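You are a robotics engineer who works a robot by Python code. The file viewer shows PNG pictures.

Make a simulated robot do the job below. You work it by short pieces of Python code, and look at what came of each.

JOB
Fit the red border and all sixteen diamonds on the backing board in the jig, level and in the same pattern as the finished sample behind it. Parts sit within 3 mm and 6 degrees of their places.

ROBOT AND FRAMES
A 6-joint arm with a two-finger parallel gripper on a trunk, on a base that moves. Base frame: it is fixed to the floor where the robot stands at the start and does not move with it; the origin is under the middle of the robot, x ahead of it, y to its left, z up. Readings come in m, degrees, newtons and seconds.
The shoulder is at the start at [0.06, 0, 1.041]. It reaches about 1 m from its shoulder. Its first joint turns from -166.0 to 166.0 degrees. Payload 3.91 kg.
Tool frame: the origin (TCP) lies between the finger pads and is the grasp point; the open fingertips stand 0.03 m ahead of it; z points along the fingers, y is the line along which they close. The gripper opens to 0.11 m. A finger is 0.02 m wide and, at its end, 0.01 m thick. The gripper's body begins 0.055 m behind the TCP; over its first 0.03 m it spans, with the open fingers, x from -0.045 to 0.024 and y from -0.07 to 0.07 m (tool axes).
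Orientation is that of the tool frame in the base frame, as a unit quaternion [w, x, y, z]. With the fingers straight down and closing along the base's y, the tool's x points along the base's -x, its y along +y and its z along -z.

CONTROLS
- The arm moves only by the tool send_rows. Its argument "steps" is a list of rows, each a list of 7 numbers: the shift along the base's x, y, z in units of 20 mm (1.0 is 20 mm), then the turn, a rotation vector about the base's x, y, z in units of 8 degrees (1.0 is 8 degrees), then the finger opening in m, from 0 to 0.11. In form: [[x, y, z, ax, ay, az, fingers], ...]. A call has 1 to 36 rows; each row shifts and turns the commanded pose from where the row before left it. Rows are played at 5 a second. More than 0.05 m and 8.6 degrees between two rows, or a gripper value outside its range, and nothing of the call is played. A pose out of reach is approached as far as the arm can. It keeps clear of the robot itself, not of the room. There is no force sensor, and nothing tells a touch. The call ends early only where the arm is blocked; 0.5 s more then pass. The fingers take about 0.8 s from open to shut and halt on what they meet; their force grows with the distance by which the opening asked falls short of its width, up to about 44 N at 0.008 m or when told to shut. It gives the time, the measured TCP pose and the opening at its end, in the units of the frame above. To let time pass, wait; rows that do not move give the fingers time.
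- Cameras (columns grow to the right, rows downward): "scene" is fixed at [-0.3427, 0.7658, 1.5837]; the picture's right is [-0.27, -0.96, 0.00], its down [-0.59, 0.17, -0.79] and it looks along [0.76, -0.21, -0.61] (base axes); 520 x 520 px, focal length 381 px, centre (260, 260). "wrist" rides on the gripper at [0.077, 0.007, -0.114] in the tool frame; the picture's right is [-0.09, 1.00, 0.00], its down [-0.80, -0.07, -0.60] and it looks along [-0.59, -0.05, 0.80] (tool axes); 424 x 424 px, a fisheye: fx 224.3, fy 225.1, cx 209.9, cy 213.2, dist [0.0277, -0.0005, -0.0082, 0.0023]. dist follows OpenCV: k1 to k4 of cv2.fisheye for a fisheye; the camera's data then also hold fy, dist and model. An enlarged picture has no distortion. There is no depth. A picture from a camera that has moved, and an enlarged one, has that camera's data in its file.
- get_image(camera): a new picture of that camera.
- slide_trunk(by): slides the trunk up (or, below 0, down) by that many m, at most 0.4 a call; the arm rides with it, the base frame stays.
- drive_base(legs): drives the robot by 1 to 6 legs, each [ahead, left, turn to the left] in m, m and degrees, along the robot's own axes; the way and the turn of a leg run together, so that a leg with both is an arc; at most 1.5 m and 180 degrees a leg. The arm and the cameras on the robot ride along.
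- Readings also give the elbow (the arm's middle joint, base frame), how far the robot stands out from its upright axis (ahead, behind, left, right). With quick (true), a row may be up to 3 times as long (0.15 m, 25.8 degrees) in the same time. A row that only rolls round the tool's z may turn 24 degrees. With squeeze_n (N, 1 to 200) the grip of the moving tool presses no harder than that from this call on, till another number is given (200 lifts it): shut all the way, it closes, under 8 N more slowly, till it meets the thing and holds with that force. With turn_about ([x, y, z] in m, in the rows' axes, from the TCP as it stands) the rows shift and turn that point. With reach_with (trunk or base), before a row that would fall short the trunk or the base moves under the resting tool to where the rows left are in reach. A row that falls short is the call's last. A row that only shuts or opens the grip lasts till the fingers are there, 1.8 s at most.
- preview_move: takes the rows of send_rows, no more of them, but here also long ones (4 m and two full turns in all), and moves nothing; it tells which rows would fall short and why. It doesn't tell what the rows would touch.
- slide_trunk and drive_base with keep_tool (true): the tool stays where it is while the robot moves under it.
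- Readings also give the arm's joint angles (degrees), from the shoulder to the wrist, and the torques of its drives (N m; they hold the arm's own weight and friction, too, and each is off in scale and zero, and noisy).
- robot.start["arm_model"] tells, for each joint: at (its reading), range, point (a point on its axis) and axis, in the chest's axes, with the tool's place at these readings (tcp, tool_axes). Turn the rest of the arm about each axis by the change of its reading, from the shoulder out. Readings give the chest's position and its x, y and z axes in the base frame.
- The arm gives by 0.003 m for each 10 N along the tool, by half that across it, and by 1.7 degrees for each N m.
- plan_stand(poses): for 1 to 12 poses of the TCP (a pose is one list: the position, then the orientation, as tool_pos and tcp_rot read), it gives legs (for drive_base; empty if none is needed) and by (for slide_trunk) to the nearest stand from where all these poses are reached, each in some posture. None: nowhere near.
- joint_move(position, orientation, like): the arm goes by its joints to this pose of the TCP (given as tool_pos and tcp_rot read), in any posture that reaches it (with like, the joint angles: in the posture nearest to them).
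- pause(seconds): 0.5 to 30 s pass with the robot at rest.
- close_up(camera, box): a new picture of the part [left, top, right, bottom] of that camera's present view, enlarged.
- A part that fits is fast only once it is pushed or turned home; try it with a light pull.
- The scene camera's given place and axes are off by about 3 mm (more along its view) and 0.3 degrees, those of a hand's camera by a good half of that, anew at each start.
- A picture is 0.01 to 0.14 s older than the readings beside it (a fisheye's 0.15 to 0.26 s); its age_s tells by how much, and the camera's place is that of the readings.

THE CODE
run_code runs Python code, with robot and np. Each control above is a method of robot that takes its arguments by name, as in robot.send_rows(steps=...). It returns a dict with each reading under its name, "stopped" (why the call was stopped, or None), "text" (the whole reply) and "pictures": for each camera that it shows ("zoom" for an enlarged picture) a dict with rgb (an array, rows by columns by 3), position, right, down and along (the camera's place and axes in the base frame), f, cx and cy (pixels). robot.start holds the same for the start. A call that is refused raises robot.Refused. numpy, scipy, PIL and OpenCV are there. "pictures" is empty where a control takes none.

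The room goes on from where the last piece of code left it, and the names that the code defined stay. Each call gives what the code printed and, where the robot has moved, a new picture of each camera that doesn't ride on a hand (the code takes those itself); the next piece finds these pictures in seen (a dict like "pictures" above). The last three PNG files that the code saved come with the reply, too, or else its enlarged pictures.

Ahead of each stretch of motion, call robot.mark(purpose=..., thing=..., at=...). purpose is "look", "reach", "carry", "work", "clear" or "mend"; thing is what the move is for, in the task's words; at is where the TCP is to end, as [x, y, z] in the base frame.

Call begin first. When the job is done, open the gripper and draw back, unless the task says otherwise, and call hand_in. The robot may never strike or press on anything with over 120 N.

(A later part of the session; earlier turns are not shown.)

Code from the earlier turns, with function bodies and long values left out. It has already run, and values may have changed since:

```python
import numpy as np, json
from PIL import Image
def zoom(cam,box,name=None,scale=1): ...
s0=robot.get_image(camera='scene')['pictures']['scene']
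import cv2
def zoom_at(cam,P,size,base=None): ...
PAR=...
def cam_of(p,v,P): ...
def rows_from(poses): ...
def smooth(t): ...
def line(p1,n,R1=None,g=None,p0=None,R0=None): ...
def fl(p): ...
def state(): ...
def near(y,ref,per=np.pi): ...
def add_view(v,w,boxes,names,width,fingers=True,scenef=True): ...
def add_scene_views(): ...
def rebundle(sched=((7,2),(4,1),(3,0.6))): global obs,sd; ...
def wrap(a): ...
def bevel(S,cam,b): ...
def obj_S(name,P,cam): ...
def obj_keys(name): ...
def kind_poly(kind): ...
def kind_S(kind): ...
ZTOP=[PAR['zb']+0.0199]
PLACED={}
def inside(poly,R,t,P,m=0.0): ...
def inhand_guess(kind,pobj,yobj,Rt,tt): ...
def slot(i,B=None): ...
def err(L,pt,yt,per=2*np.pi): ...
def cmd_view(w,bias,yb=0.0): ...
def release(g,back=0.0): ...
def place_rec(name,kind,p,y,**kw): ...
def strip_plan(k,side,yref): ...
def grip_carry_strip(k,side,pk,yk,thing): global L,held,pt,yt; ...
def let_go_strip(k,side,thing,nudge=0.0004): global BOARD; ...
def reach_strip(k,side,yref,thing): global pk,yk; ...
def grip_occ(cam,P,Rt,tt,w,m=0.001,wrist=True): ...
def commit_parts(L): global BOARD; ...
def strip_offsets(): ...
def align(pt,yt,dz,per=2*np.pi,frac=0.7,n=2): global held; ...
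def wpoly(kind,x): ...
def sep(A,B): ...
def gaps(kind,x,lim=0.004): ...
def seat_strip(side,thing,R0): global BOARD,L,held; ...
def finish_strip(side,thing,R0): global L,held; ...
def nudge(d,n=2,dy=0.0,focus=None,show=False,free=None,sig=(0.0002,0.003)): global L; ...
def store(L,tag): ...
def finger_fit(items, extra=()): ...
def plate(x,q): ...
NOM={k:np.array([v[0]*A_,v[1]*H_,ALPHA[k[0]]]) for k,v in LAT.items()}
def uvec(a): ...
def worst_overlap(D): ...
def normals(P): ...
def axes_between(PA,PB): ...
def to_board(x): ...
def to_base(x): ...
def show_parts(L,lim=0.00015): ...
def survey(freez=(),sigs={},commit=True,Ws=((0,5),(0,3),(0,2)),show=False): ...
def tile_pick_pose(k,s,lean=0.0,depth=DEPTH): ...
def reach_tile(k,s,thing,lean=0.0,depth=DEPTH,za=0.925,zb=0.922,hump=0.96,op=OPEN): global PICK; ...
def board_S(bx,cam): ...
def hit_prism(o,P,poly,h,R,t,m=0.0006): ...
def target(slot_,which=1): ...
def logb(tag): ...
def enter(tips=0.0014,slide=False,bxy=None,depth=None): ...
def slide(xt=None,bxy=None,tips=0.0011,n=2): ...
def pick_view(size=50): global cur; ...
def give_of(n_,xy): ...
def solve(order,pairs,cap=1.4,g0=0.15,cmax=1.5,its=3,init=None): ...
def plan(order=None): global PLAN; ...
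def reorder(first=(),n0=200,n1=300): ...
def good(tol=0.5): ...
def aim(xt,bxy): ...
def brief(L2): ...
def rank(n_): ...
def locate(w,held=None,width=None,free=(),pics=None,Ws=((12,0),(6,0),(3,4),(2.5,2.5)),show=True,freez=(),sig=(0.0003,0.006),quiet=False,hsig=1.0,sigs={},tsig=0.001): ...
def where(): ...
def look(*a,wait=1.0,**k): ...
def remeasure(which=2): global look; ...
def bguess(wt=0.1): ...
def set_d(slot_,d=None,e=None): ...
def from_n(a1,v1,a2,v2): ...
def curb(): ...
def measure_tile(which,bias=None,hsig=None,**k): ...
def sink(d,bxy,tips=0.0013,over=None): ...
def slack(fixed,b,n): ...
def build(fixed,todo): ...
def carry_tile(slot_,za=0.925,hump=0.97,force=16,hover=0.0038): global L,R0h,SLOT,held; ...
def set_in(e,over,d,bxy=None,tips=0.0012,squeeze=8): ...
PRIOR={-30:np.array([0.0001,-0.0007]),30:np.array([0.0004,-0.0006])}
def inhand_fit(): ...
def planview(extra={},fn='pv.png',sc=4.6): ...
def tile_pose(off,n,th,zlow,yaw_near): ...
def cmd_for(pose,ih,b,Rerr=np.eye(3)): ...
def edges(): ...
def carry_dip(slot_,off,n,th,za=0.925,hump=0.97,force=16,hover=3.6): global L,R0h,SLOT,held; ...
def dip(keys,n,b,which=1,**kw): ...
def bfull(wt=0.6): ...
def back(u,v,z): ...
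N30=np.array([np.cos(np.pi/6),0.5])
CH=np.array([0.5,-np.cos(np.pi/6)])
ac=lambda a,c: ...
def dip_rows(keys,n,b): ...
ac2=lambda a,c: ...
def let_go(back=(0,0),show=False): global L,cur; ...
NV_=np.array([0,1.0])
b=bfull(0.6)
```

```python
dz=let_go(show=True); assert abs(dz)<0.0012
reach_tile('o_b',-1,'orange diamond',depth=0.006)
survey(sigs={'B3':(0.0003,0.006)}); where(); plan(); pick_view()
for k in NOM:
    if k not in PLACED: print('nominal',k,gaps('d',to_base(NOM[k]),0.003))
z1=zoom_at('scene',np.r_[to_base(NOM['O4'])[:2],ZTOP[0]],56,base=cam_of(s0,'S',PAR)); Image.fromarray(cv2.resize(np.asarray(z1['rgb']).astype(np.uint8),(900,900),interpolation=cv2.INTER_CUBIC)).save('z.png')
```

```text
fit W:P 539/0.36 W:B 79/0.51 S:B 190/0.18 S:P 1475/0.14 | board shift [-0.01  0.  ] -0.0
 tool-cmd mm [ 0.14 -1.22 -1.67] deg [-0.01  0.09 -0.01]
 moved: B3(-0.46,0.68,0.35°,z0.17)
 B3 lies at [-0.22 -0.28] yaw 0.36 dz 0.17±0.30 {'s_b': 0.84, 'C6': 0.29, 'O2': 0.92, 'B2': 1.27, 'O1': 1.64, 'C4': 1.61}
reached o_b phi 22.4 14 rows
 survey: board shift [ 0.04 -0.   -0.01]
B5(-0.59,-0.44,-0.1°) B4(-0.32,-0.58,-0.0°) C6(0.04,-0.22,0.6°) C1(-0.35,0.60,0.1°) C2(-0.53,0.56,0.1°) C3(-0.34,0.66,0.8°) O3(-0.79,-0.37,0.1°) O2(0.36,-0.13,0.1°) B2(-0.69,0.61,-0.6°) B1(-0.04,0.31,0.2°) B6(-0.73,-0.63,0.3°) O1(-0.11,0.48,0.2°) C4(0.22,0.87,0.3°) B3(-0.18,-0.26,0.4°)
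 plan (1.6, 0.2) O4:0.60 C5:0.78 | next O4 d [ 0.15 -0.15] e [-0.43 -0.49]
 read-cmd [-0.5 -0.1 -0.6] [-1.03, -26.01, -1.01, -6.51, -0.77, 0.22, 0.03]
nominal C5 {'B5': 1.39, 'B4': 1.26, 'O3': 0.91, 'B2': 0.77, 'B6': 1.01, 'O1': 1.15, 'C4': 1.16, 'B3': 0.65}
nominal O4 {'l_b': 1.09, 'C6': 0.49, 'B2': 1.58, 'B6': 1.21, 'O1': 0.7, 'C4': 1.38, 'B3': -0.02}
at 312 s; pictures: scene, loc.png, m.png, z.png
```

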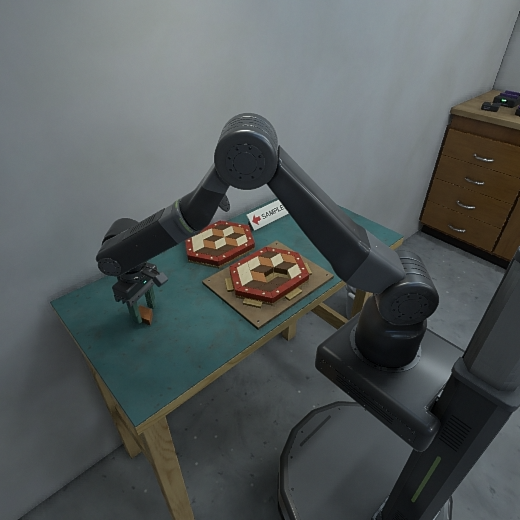

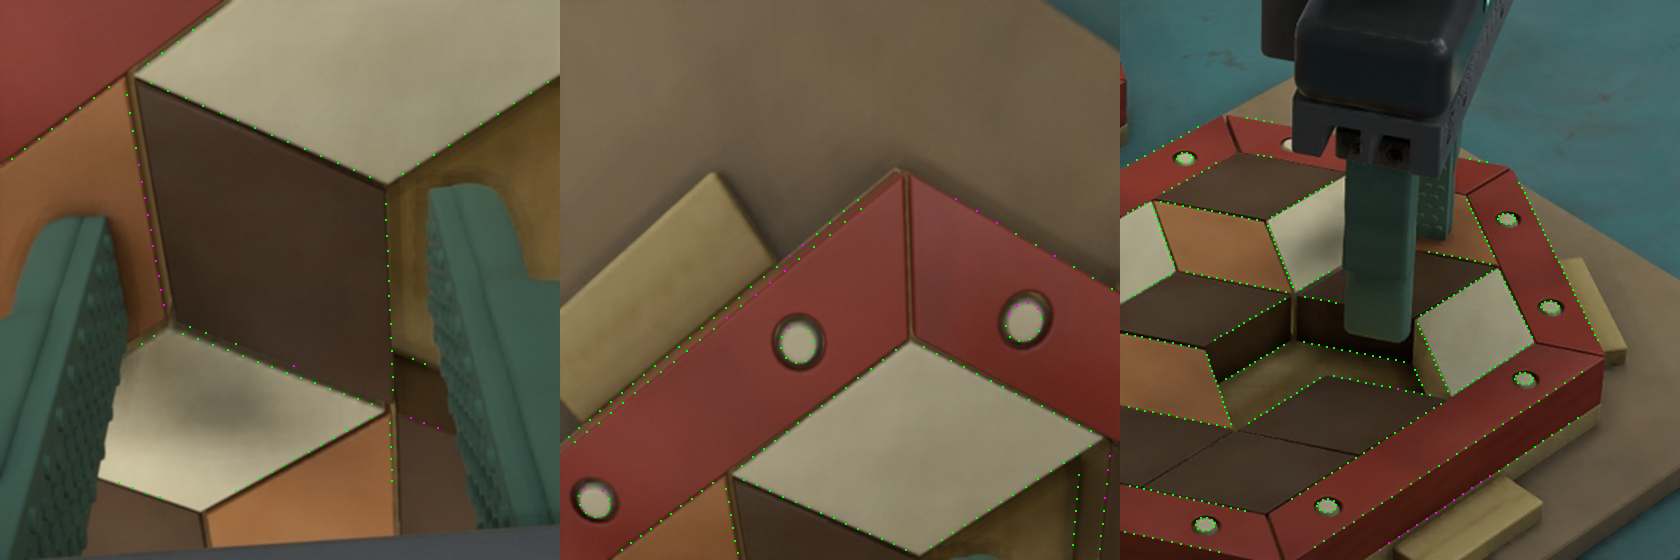

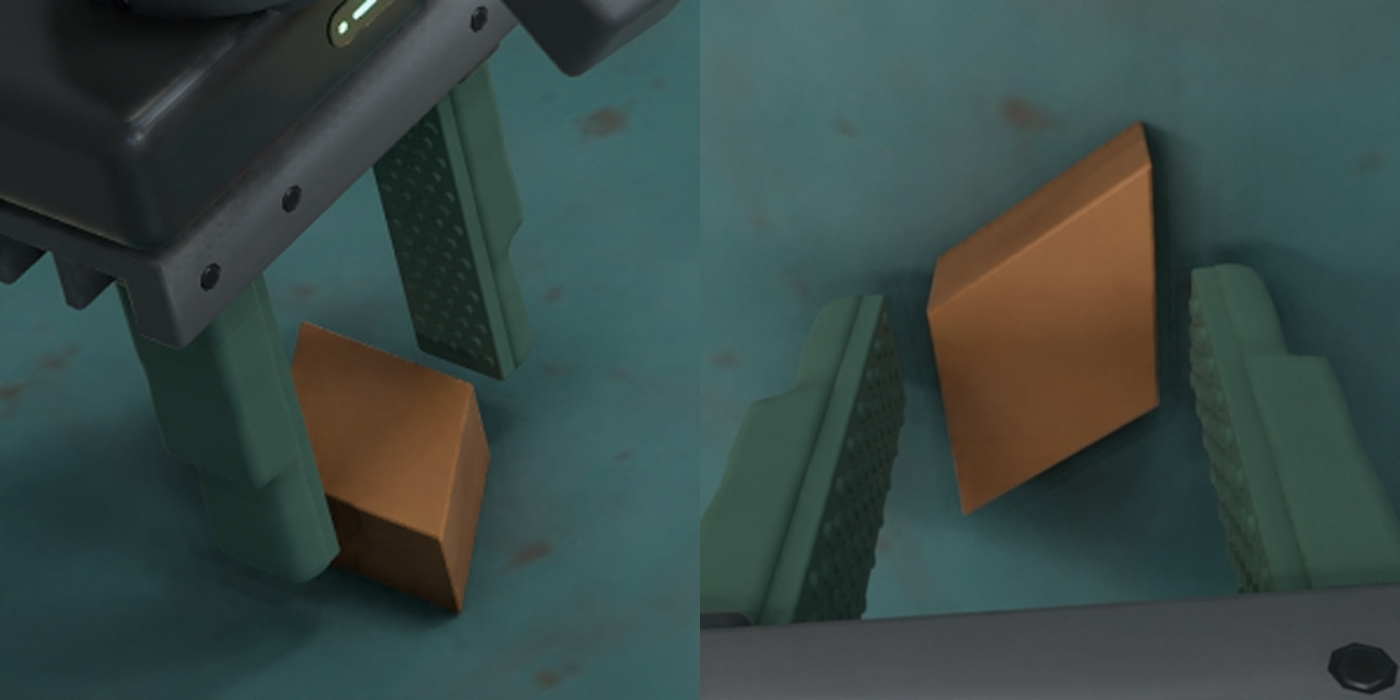

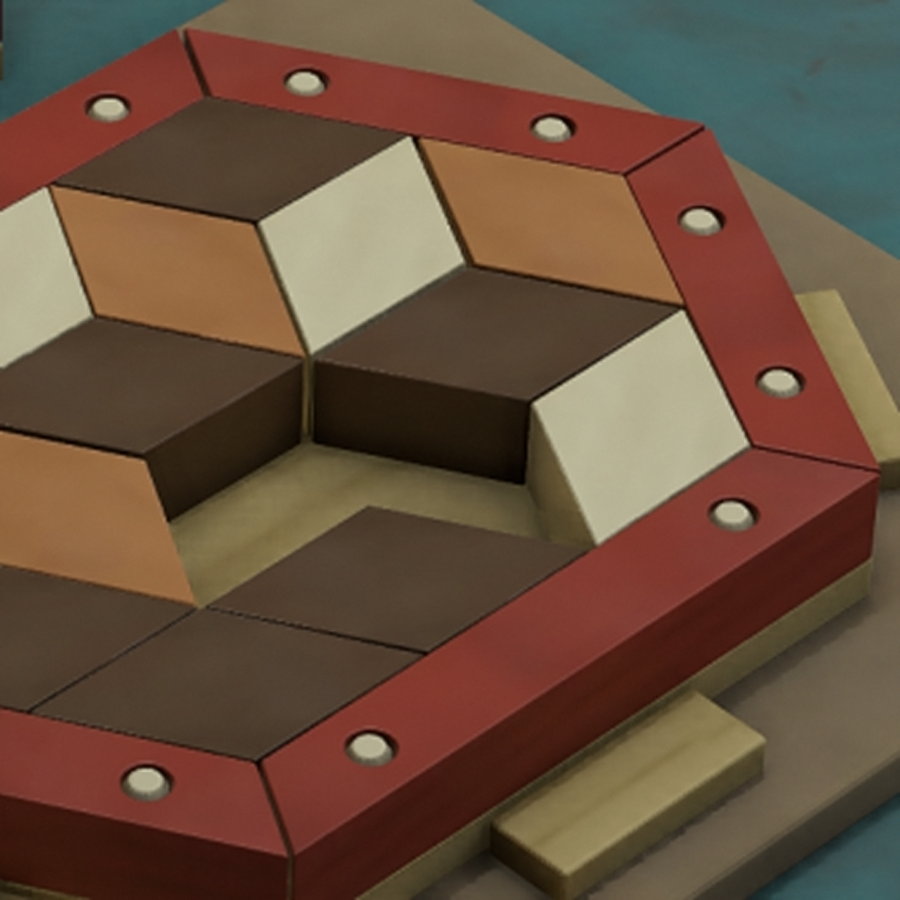

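```python
PRIOR[30]=np.array([0.0006,-0.001])
L=carry_dip('O4',ac(-1.3,-0.45),N30,6.0); where()
```

```text
grip 0.0336 at pick: in hand [-0.16 24.45] 39 0.15
 over O4 phi 30.1 14 rows
 fit W:H 78/0.24 W:P 457/0.19 W:B 84/0.23 S:B 190/0.21 S:H 174/0.15 S:P 1391/0.12 | board shift [-0.04  0.01] 0.0
 tool-cmd mm [ 1.14 -1.76 -1.9 ] deg [-0.01 -0.07 -0.03] | in hand mm [-0.5   0.04 24.92] turned [-0.   -0.01  0.  ] tilt [ 4.92 -3.29]
 moved: B6(-0.22,-0.02,-0.00°)
 O4: off nominal [1.1  1.47] yaw 0.10; plan d [ 0.15 -0.15] e [-0.43 -0.49]; top 23.97 tips 18.90; gaps {'l_b': 2.56, 'C6': 0.25, 'B2': 1.82, 'B6': 3.13, 'O1': 0.84, 'C4': -0.08, 'B3': -1.65}
 bottom face: off [-0.67  0.46] corner heights [6.1 2.6 2.6 6.1] gaps {'l_b': 1.6, 'C6': 1.31, 'B2': 0.81, 'B6': 1.11, 'O1': 1.14, 'C4': 1.77, 'B3': 0.41}
B5(-0.59,-0.44,-0.1°) B4(-0.32,-0.58,-0.0°) C6(-0.01,-0.20,0.5°) C1(-0.34,0.61,0.1°) C2(-0.52,0.56,0.1°) C3(-0.36,0.68,0.8°) O3(-0.75,-0.37,0.1°) O2(0.37,-0.14,0.1°) B2(-0.69,0.76,-0.5°) B1(-0.04,0.31,0.2°) B6(-0.81,-0.83,0.3°) O1(-0.09,0.49,0.2°) C4(0.28,0.84,0.2°) B3(-0.18,-0.26,0.4°)
at 319 s; pictures: scene, loc.png
```

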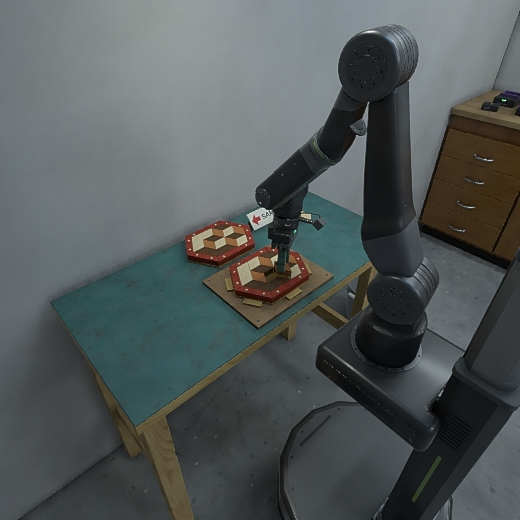

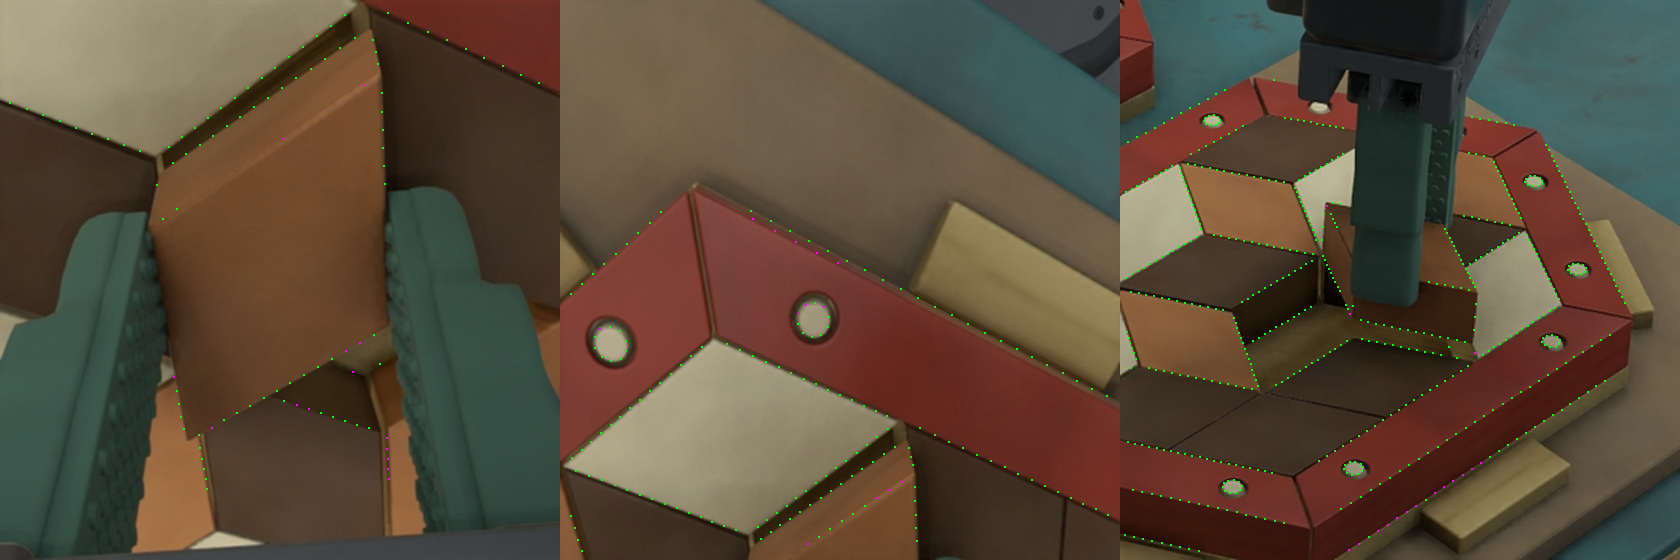

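```python
b=bfull(0.65); print(b*1000)
dip([(ac(-1.3,-0.45),6,1.0),(ac(-1.3,-0.45),6,-0.9),(ac(-0.8,-0.5),6,-1.6),(ac(0.15,-0.55),6,-1.8),(ac(0.4,-0.5),5.3,-2.6),(ac(0.35,-0.4),3.8,-4.6)],N30,b,which=2,squeeze_n=14); where()
```

```text
[ 0.95031854 -1.49366498 -1.83748139]
 fit W:H 52/0.44 W:P 461/0.25 W:B 70/0.28 S:B 190/0.20 S:H 115/0.22 S:P 1354/0.12 | board shift [ 0.01 -0.  ] 0.02
 tool-cmd mm [ 0.46 -0.74 -1.89] deg [ 0.03  0.02 -0.05] | in hand mm [-0.51  0.04 25.03] turned [ 0. -0.  0.] tilt [ 3.2  -2.11]
 O4: off nominal [0.33 1.08] yaw 0.01; plan d [ 0.15 -0.15] e [-0.43 -0.49]; top 16.02 tips 11.06; gaps {'l_b': 2.2, 'C6': 0.8, 'B2': 1.41, 'B6': 2.25, 'O1': 0.41, 'C4': 0.55, 'B3': -0.84}
 bottom face: off [-0.81  0.43] corner heights [-2.5 -4.8 -4.8 -2.5] gaps {'l_b': 1.56, 'C6': 1.47, 'B2': 0.81, 'B6': 0.94, 'O1': 1.22, 'C4': 1.88, 'B3': 0.49}
 torques [-1.04, -14.14, -1.09, -4.1, -0.52, 0.25, 0.02] grip 0.0336
B5(-0.59,-0.44,-0.1°) B4(-0.32,-0.58,-0.0°) C6(0.12,-0.21,0.6°) C1(-0.34,0.61,0.1°) C2(-0.50,0.56,0.1°) C3(-0.37,0.69,0.8°) O3(-0.74,-0.36,0.1°) O2(0.38,-0.13,0.1°) B2(-0.69,0.81,-0.5°) B1(-0.04,0.31,0.2°) B6(-0.83,-0.85,0.4°) O1(-0.10,0.49,0.2°) C4(0.31,0.86,0.2°) B3(-0.18,-0.26,0.4°)
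at 322 s; pictures: scene, loc.png
```

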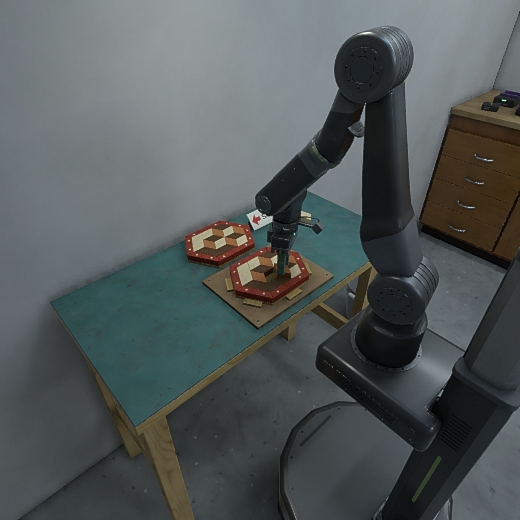

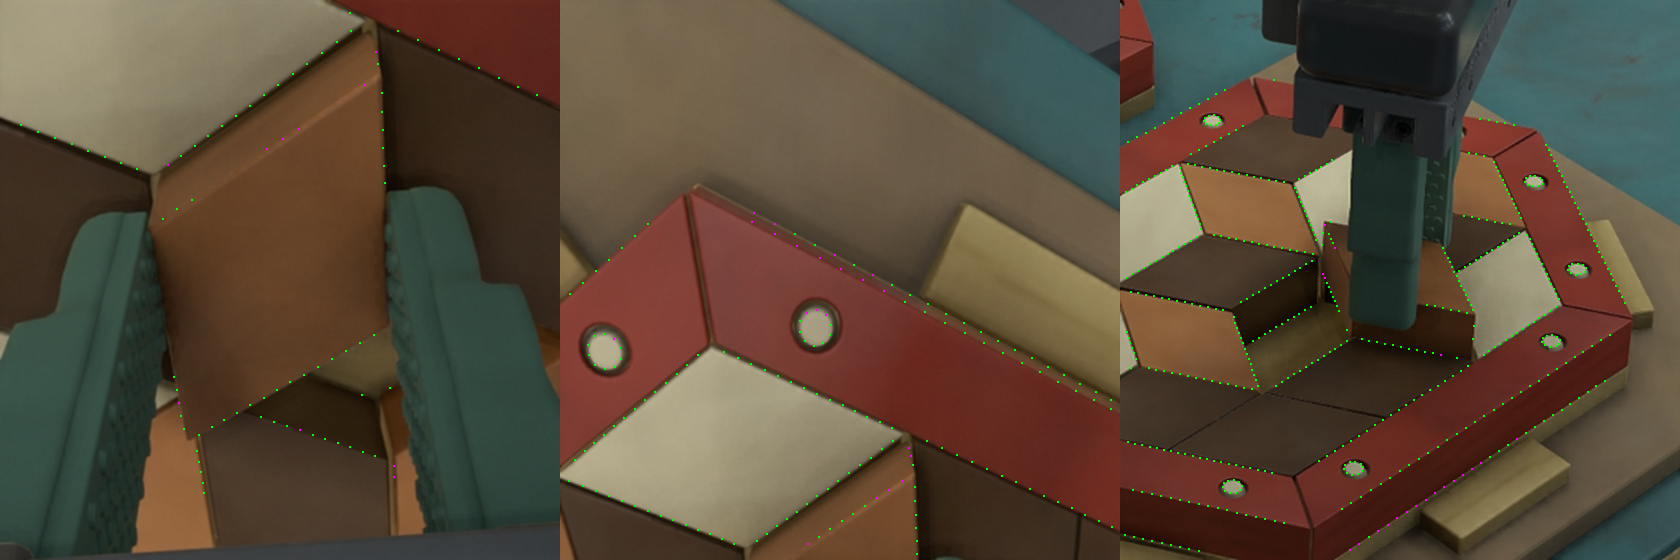

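```python
b=np.r_[bguess(0.6),-0.0018]; print(b*1000); set_d('O4',ac(0.15,0.6))
dip([(ac(0.0,-0.3),2.2,-7.2),(ac(0.0,0.0),0.7,-10.2),(ac(0.25,0.5),0,-12.4),(ac(0.45,0.95),0,-13.1),(ac(0.45,0.95),0,-13.1),(ac(0.2,0.6),0,-13.2)],N30,b,squeeze_n=8); where()
print('C5 nominal',gaps('d',to_base(NOM['C5']),0.003),'to held',round(sep(wpoly('d',L['hx']),wpoly('d',to_base(NOM['C5'])))*1000,2))
```

```text
[ 0.51545413 -0.84576825 -1.8       ]
 fit W:H 55/0.49 W:P 423/0.27 W:B 74/0.57 S:B 190/0.19 S:H 104/0.21 S:P 1290/0.13 | board shift [-0.02 -0.05] 0.01
 tool-cmd mm [ 0.43 -1.27 -1.49] deg [ 0.04  0.05 -0.11] | in hand mm [-0.5   0.04 25.03] turned [ 0. -0.  0.] tilt [ 0.05 -0.04]
 moved: C6(-0.15,-0.37,-0.26°)
 O4: off nominal [ 0.76 -0.67] yaw -0.09; plan d [ 0.43 -0.44] e [-0.43 -0.49]; top 6.81 tips 1.84; gaps {'l_b': 0.46, 'C6': -0.04, 'B2': 2.68, 'B6': 1.59, 'O1': 1.72, 'C4': 2.12, 'B3': -0.38}
 bottom face: off [ 0.74 -0.68] corner heights [-12.9 -12.9 -12.9 -12.9] gaps {'l_b': 0.45, 'C6': -0.03, 'B2': 2.67, 'B6': 1.57, 'O1': 1.71, 'C4': 2.13, 'B3': -0.36}
 torques [-0.56, -13.79, -1.09, -2.68, -0.62, 0.6, 0.03] grip 0.0337
B5(-0.59,-0.44,-0.1°) B4(-0.32,-0.58,-0.0°) C6(0.38,-0.50,0.4°) C1(-0.34,0.62,0.1°) C2(-0.51,0.57,0.1°) C3(-0.38,0.71,0.7°) O3(-0.78,-0.31,0.1°) O2(0.36,-0.09,0.1°) B2(-0.69,0.75,-0.5°) B1(-0.04,0.31,0.2°) B6(-0.73,-0.79,0.3°) O1(-0.11,0.48,0.2°) C4(0.29,0.90,0.2°) B3(-0.18,-0.26,0.4°)
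C5 nominal {'B5': 1.39, 'B4': 1.26, 'O3': 0.92, 'B2': 0.93, 'B6': 1.19, 'O1': 1.15, 'C4': 1.23, 'B3': 0.65} to held 1.42
at 324 s; pictures: scene, loc.png
```

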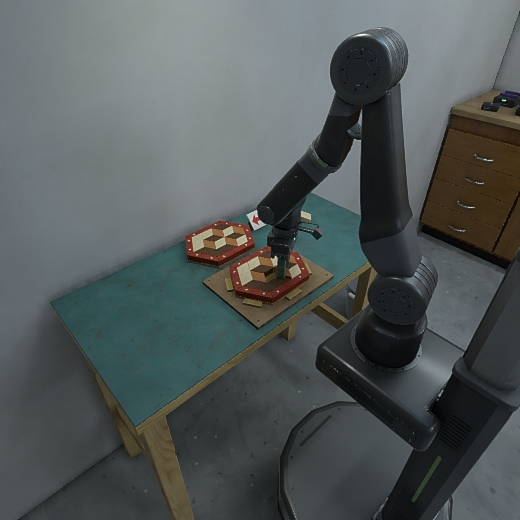

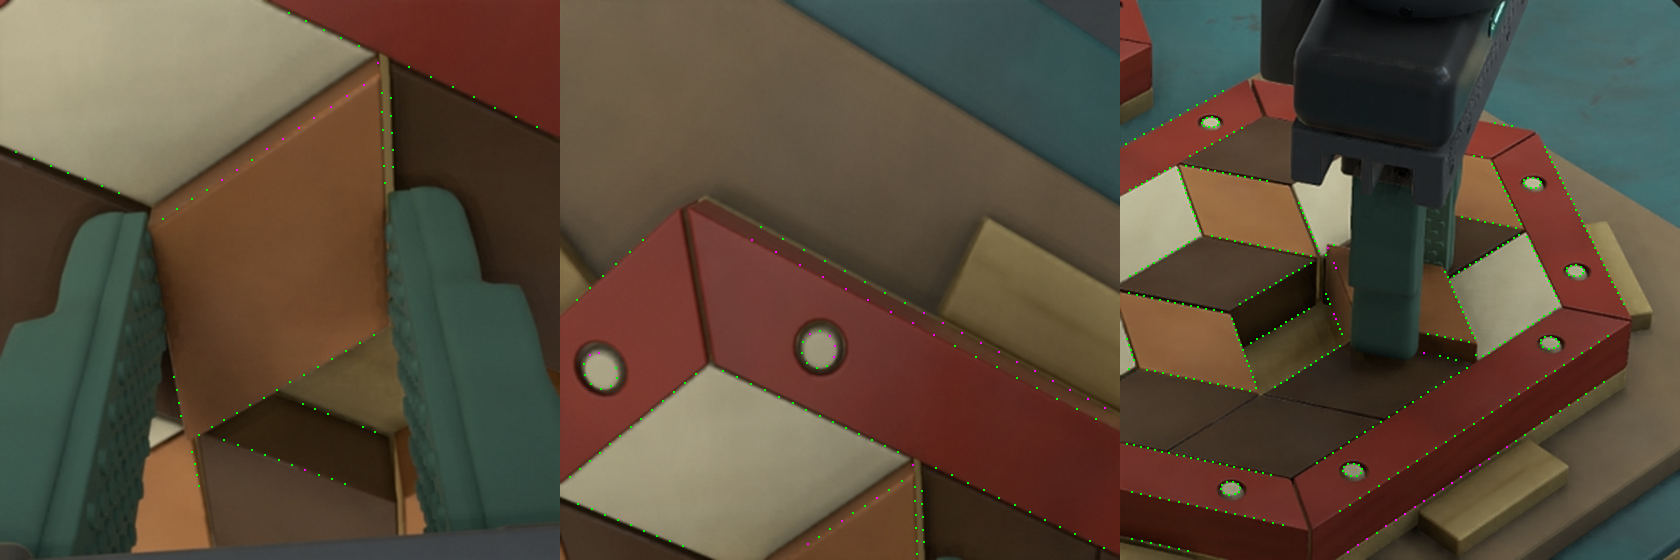

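```python
dz=let_go(back=(-0.15,0.3),show=True); assert abs(dz)<0.0012
reach_tile('c_f',-1,'cream diamond',depth=0.006)
survey(sigs={'O4':(0.0003,0.006),'B3':(0.0005,0.006)}); where(); plan(); pick_view()
print('nominal',gaps('d',to_base(NOM['C5']),0.003))
z1=zoom_at('scene',np.r_[to_base(NOM['C5'])[:2],ZTOP[0]],56,base=cam_of(s0,'S',PAR)); Image.fromarray(cv2.resize(np.asarray(z1['rgb']).astype(np.uint8),(900,900),interpolation=cv2.INTER_CUBIC)).save('z.png')
```

```text
fit W:P 491/0.21 W:B 73/0.42 S:B 189/0.19 S:P 1382/0.13 | board shift [0.   0.01] 0.0
 tool-cmd mm [ 0.42 -1.47 -1.63] deg [ 0.02  0.07 -0.09]
 moved: O4(-0.26,0.16,0.21°,z0.22)
 O4 lies at [ 0.44 -0.71] yaw 0.12 dz 0.22±0.26 {'l_b': 0.43, 'C6': 0.32, 'B2': 2.28, 'B6': 1.42, 'O1': 1.36, 'C4': 2.2, 'B3': 0.02}
reached c_f phi 12.8 13 rows
 survey: board shift [ 0.04  0.   -0.01]
 moved: B6(0.17,-0.01,0.01°) O4(0.15,-0.04,0.02°)
B5(-0.59,-0.44,-0.1°) B4(-0.32,-0.58,-0.0°) C6(0.47,-0.47,0.3°) C1(-0.33,0.60,0.0°) C2(-0.51,0.54,0.1°) C3(-0.34,0.68,0.7°) O3(-0.78,-0.32,0.1°) O2(0.33,-0.11,0.2°) B2(-0.69,0.64,-0.6°) B1(-0.04,0.31,0.2°) B6(-0.65,-0.63,0.3°) O1(-0.13,0.47,0.2°) C4(0.28,0.88,0.2°) B3(-0.18,-0.26,0.4°) O4(0.54,-0.59,0.1°)
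 plan (1.6, 0.2) C5:0.78 | next C5 d [-0. -0.] e [-0.16  0.01]
 read-cmd [-1.1 -0.3 -0.8] [-1.15, -24.64, -1.05, -5.99, -0.8, 0.13, 0.06]
nominal {'B5': 1.39, 'B4': 1.26, 'O3': 0.92, 'B2': 0.8, 'B6': 1.03, 'O1': 1.14, 'C4': 1.23, 'B3': 0.65, 'O4': 1.14}
at 330 s; pictures: scene, loc.png, m.png, z.png
```

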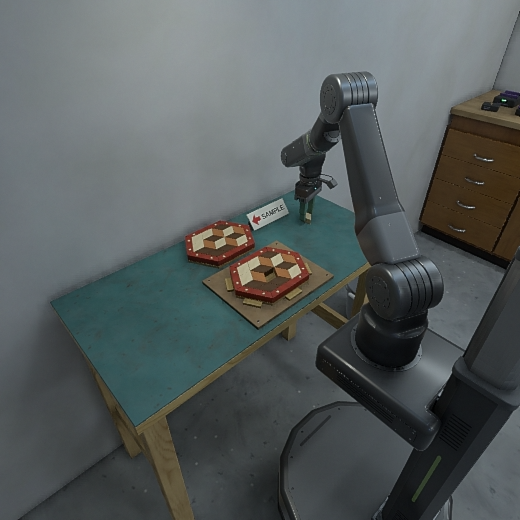

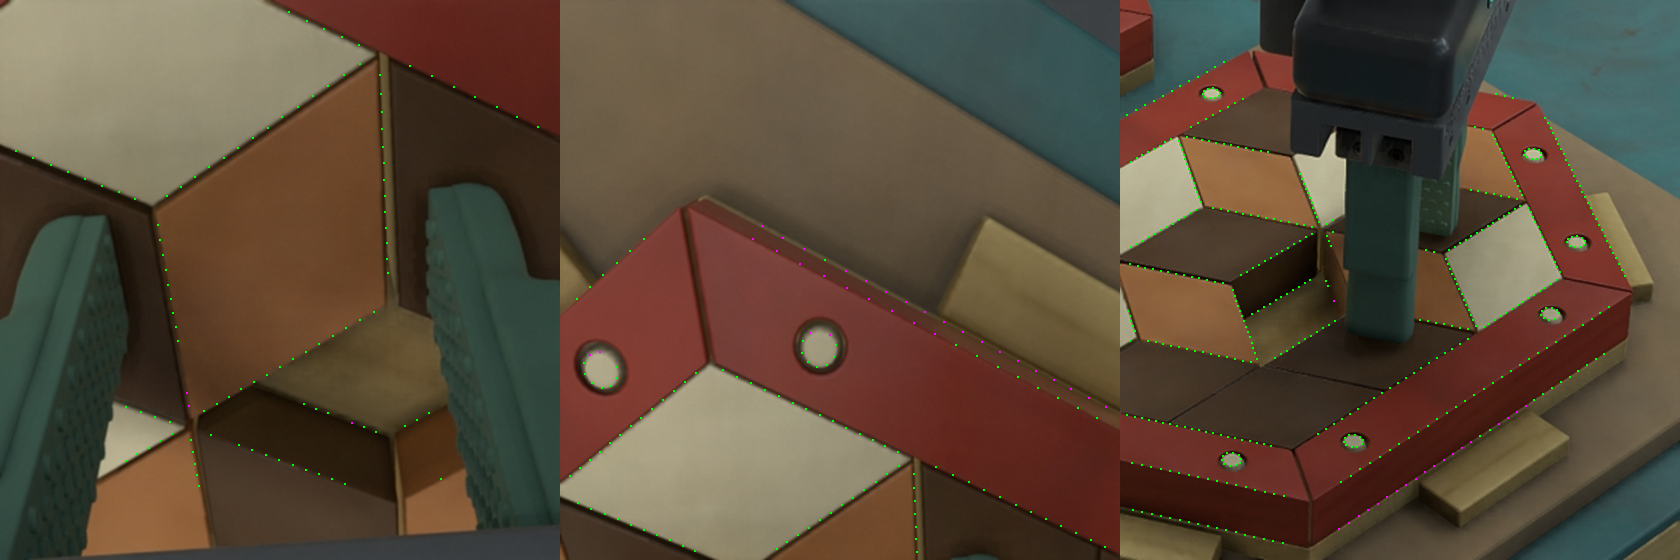

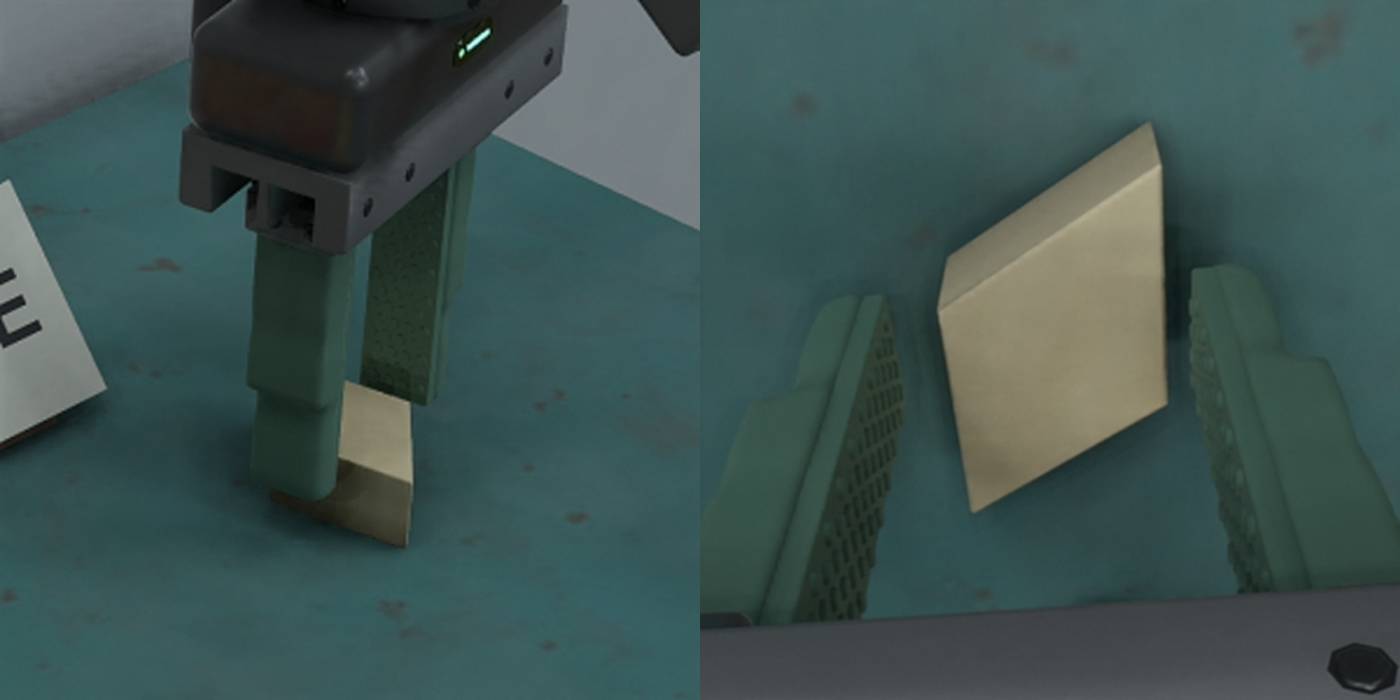

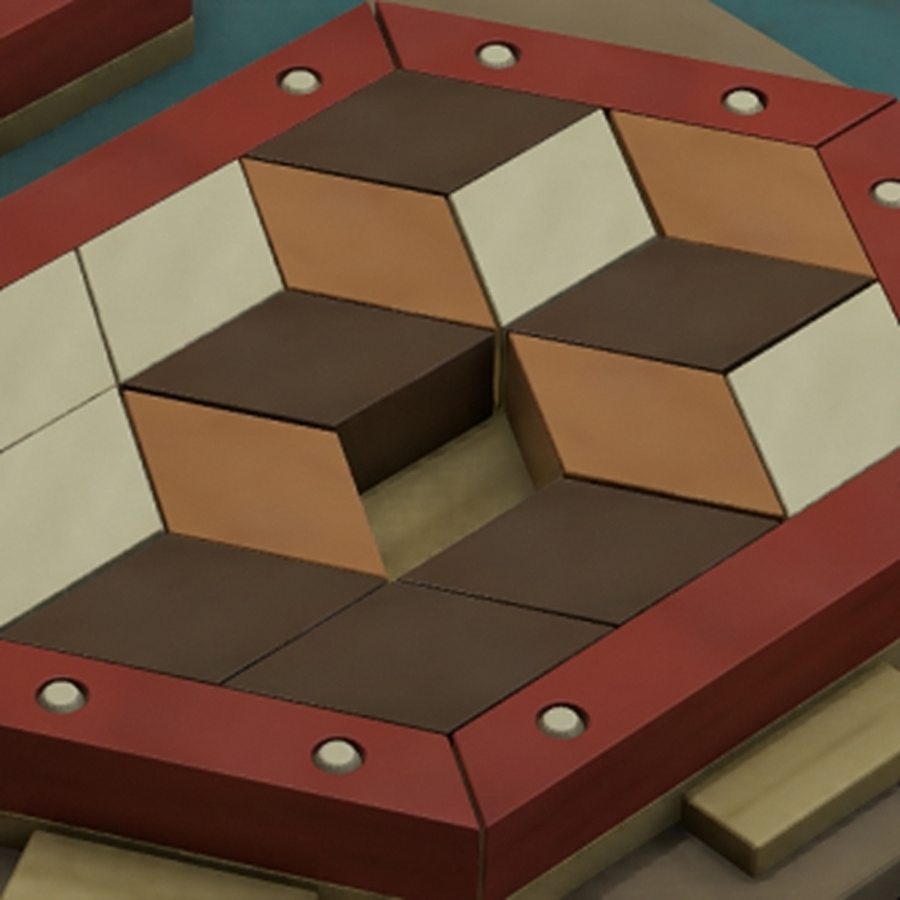

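```python
PRIOR[-30]=np.array([0.0003,-0.0011]); c0=np.array([-0.05,-0.15])
L=carry_dip('C5',c0-0.6*CH,CH,7.0,hover=3.8); where()
```

```text
grip 0.0337 at pick: in hand [-0.97 24.35] 40 0.43
 over C5 phi -29.9 14 rows
 fit W:H 89/0.36 W:P 586/0.22 W:B 113/0.21 S:B 161/0.19 S:H 189/0.38 S:P 1236/0.18 | board shift [-0.02  0.02] 0.05
 tool-cmd mm [ 0.33 -1.62 -0.93] deg [-0.14  0.05 -0.14] | in hand mm [-0.91  0.04 24.1 ] turned [-0.   -0.01 -0.  ] tilt [-3.81 -5.69]
 moved: O3(0.00,-0.19,0.05°) B6(-0.11,-0.26,0.03°) O4(0.11,-0.10,-0.03°)
 C5: off nominal [ 1.51 -1.92] yaw -0.19; plan d [-0. -0.] e [-0.16  0.01]; top 26.21 tips 19.70; gaps {'B5': 1.74, 'B4': 2.78, 'O3': 2.87, 'B2': 2.81, 'B6': -0.7, 'O1': 3.17, 'C4': 3.21, 'B3': -0.13, 'O4': -1.11}
 bottom face: off [0.35 0.13] corner heights [6.6 4.3 6.7 9. ] gaps {'B5': 1.76, 'B4': 1.67, 'O3': 0.85, 'B2': 0.77, 'B6': 1.47, 'O1': 1.12, 'C4': 1.16, 'B3': 0.31, 'O4': 0.92}
B5(-0.59,-0.44,-0.1°) B4(-0.32,-0.66,-0.1°) C6(0.46,-0.47,0.3°) C1(-0.35,0.63,0.0°) C2(-0.46,0.53,0.1°) C3(-0.31,0.67,0.8°) O3(-0.61,-0.40,0.1°) O2(0.38,-0.05,0.2°) B2(-0.69,0.64,-0.6°) B1(-0.04,0.31,0.2°) B6(-0.47,-0.85,0.3°) O1(-0.12,0.48,0.2°) C4(0.33,0.83,0.2°) B3(-0.18,-0.26,0.4°) O4(0.68,-0.54,0.1°)
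at 336 s; pictures: scene, loc.png
```

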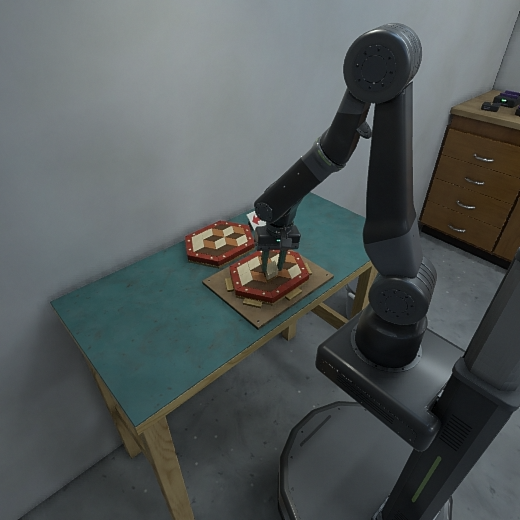

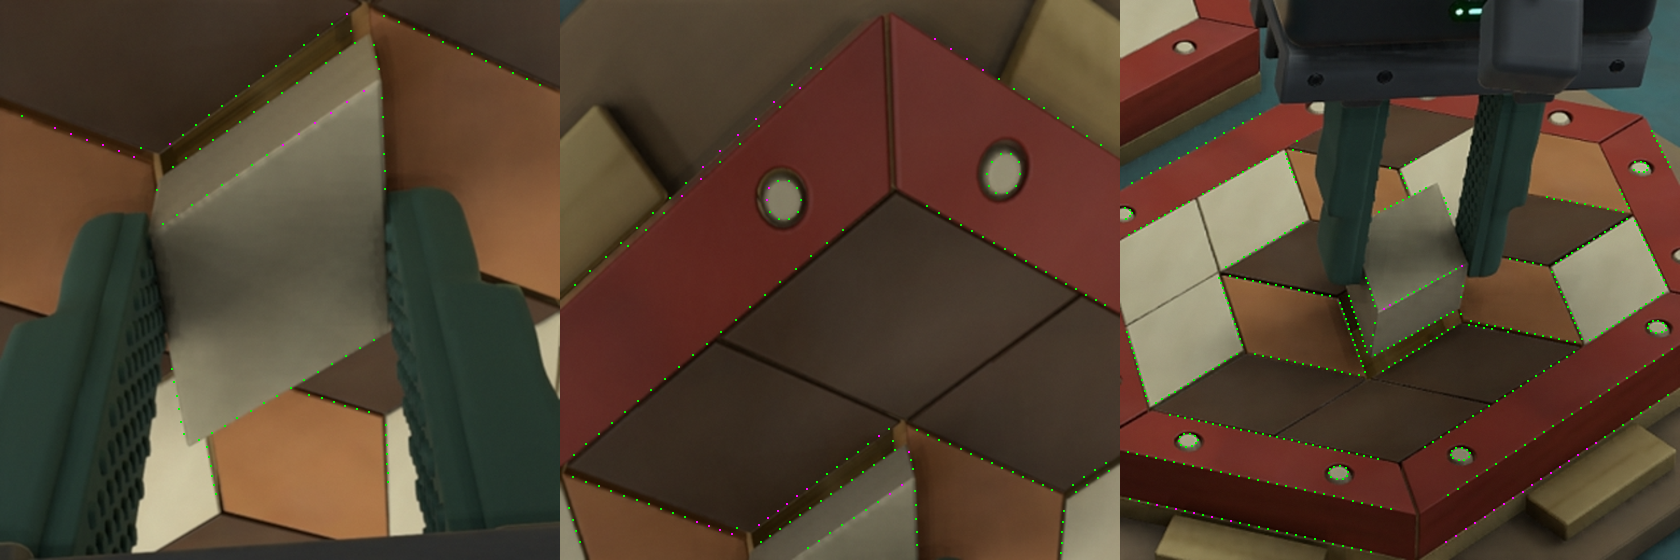

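```python
b=bfull(0.7); print(b*1000); c0=np.array([-0.05,-0.2])
dip([(c0-0.5*CH,7,1.5),(c0-0.5*CH,7,-0.7),(c0+0.1*CH,7,-1.0),(c0+0.6*CH,6.5,-1.8),(c0+0.6*CH,5.2,-3.5),(c0+0.45*CH,3.8,-5.0)],CH,b,which=2,squeeze_n=14); where()
```

```text
[ 0.32310233 -1.46072333 -1.16153161]
 fit W:H 48/0.41 W:P 513/0.21 W:B 86/0.28 S:B 165/0.20 S:H 107/0.78 S:P 1141/0.17 | board shift [ 0.01 -0.02] -0.04
 tool-cmd mm [ 0.35 -1.48 -1.84] deg [-0.02  0.01  0.12] | in hand mm [-0.9   0.04 24.13] turned [ 0. -0. -0.] tilt [-2.06 -3.16]
 moved: O3(-0.10,-0.17,0.15°) O4(0.18,-0.12,0.04°)
 C5: off nominal [ 0.85 -1.76] yaw 0.27; plan d [-0. -0.] e [-0.16  0.01]; top 15.08 tips 8.87; gaps {'B5': 1.25, 'B4': 2.39, 'O3': 2.21, 'B2': 2.43, 'B6': -0.56, 'O1': 2.75, 'C4': 2.8, 'B3': 0.35, 'O4': -0.22}
 bottom face: off [ 0.2  -0.64] corner heights [-4.6 -5.9 -4.6 -3.3] gaps {'B5': 1.24, 'B4': 1.27, 'O3': 1.08, 'B2': 1.3, 'B6': 0.57, 'O1': 1.63, 'C4': 1.68, 'B3': 0.35, 'O4': 0.95}
 torques [-1.12, -14.15, -1.1, -4.0, -0.54, 0.14, 0.02] grip 0.0337
B5(-0.59,-0.44,-0.1°) B4(-0.32,-0.63,-0.1°) C6(0.49,-0.44,0.3°) C1(-0.32,0.59,0.0°) C2(-0.48,0.53,0.1°) C3(-0.32,0.67,0.8°) O3(-0.50,-0.57,0.3°) O2(0.40,-0.03,0.2°) B2(-0.69,0.64,-0.6°) B1(-0.04,0.31,0.2°) B6(-0.41,-0.81,0.2°) O1(-0.15,0.46,0.2°) C4(0.34,0.83,0.2°) B3(-0.18,-0.26,0.4°) O4(0.87,-0.43,0.1°)
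at 339 s; pictures: scene, loc.png
```

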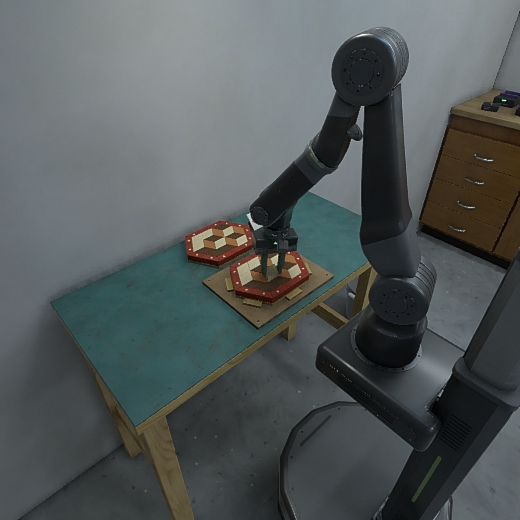

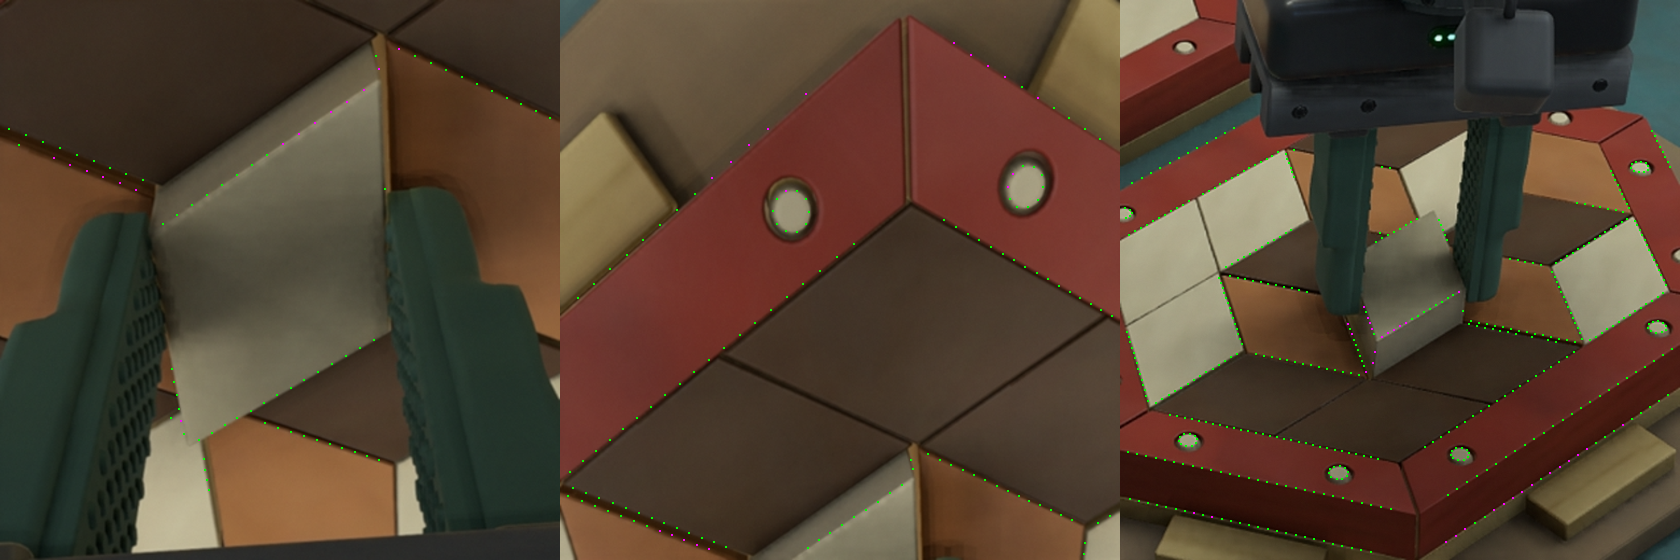

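```python
b=np.r_[bguess(0.75),-0.0017]; print(b*1000); c0=np.array([0,-0.1]); set_d('C5',c0)
dip([(c0+0.25*CH,2.2,-7.5),(c0+0.1*CH,0.7,-10.2),(c0,0,-11.9),(c0,0,-12.4)],CH,b,squeeze_n=8); where()
```

```text
[ 0.33488918 -1.38145907 -1.7       ]
 fit W:H 52/0.38 W:P 491/0.34 W:B 82/0.33 S:B 165/0.21 S:H 114/0.73 S:P 1081/0.17 | board shift [-0.02  0.02] 0.02
 tool-cmd mm [ 0.32 -1.83 -1.64] deg [ 0.04  0.01 -0.04] | in hand mm [-0.92  0.04 24.14] turned [ 0. -0. -0.] tilt [ 0.01 -0.04]
 C5: off nominal [ 0.41 -0.29] yaw -0.15; plan d [ 0.  -0.1] e [-0.16  0.01]; top 7.35 tips 1.49; gaps {'B5': 1.6, 'B4': 1.51, 'O3': 0.89, 'B2': 1.16, 'B6': 0.94, 'O1': 1.48, 'C4': 1.54, 'B3': 0.07, 'O4': 0.8}
 bottom face: off [ 0.4  -0.28] corner heights [-12.3 -12.4 -12.4 -12.3] gaps {'B5': 1.59, 'B4': 1.5, 'O3': 0.87, 'B2': 1.16, 'B6': 0.94, 'O1': 1.48, 'C4': 1.54, 'B3': 0.08, 'O4': 0.81}
 torques [-1.1, -15.01, -1.03, -3.83, -0.53, 0.22, 0.02] grip 0.0339
B5(-0.59,-0.44,-0.1°) B4(-0.32,-0.64,-0.1°) C6(0.53,-0.45,0.3°) C1(-0.30,0.59,0.0°) C2(-0.48,0.53,0.1°) C3(-0.32,0.67,0.8°) O3(-0.51,-0.57,0.3°) O2(0.44,-0.04,0.2°) B2(-0.69,0.64,-0.6°) B1(-0.04,0.31,0.2°) B6(-0.38,-0.82,0.1°) O1(-0.17,0.45,0.2°) C4(0.34,0.82,0.2°) B3(-0.18,-0.26,0.4°) O4(0.94,-0.39,0.2°)
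at 341 s; pictures: scene, loc.png
```

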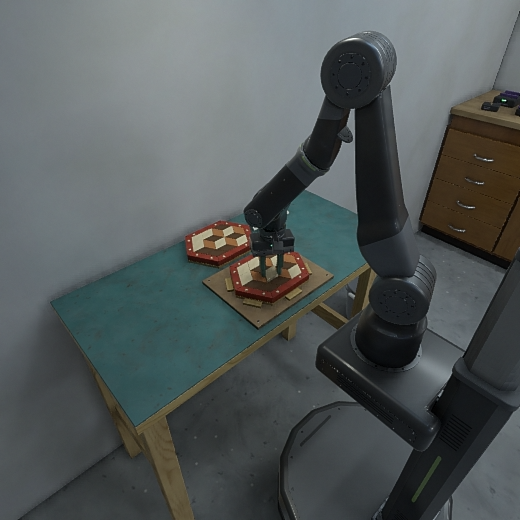

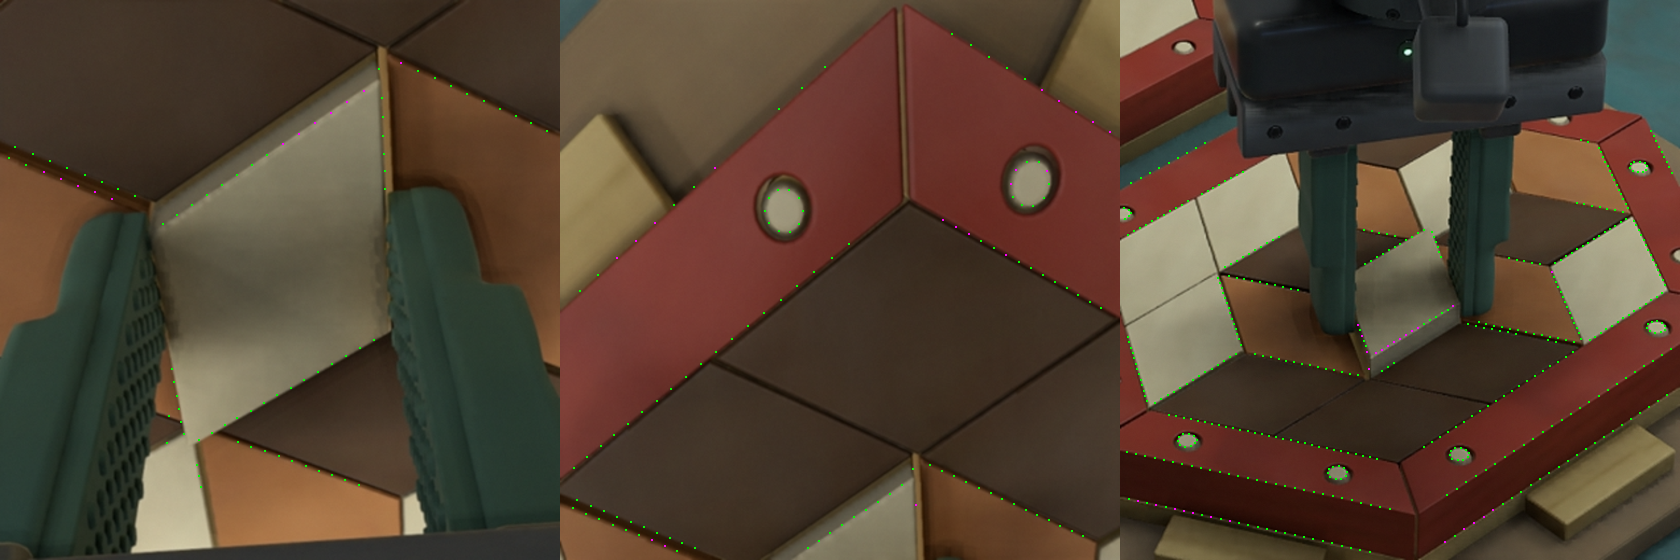

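```python
dz=let_go(show=True); where()
a_=zoom('wrist',[150,125,270,245]); b_=zoom_at('scene',np.r_[PLACED['C5']['x'][:2],ZTOP[0]],40,base=cam_of(s0,'S',PAR))
Image.fromarray(np.hstack([cv2.resize(np.asarray(p['rgb']).astype(np.uint8),(800,800),interpolation=cv2.INTER_CUBIC) for p in(a_,b_)])).save('m.png')
```

```text
fit W:P 566/0.34 W:B 84/0.39 S:B 165/0.19 S:P 1270/0.18 | board shift [-0.01  0.01] -0.0
 tool-cmd mm [-0.03 -1.47 -1.54] deg [ 0.06  0.05 -0.03]
 moved: C5(0.61,0.41,0.50°)
 C5 lies at [0.32 0.45] yaw 0.35 dz -0.00±0.35 {'B5': 1.89, 'B4': 1.79, 'O3': 0.63, 'B2': 0.18, 'B6': 1.51, 'O1': 0.49, 'C4': 0.57, 'B3': 0.77, 'O4': 1.37}
B5(-0.59,-0.44,-0.1°) B4(-0.32,-0.62,-0.1°) C6(0.55,-0.45,0.2°) C1(-0.28,0.60,0.0°) C2(-0.48,0.52,0.1°) C3(-0.32,0.66,0.8°) O3(-0.49,-0.56,0.3°) O2(0.45,-0.06,0.2°) B2(-0.69,0.64,-0.6°) B1(-0.04,0.31,0.2°) B6(-0.38,-0.76,0.1°) O1(-0.17,0.45,0.2°) C4(0.34,0.81,0.2°) B3(-0.18,-0.26,0.4°) O4(0.95,-0.39,0.1°) C5(0.32,0.45,0.4°)
at 342 s; pictures: scene, loc.png, m.png
```

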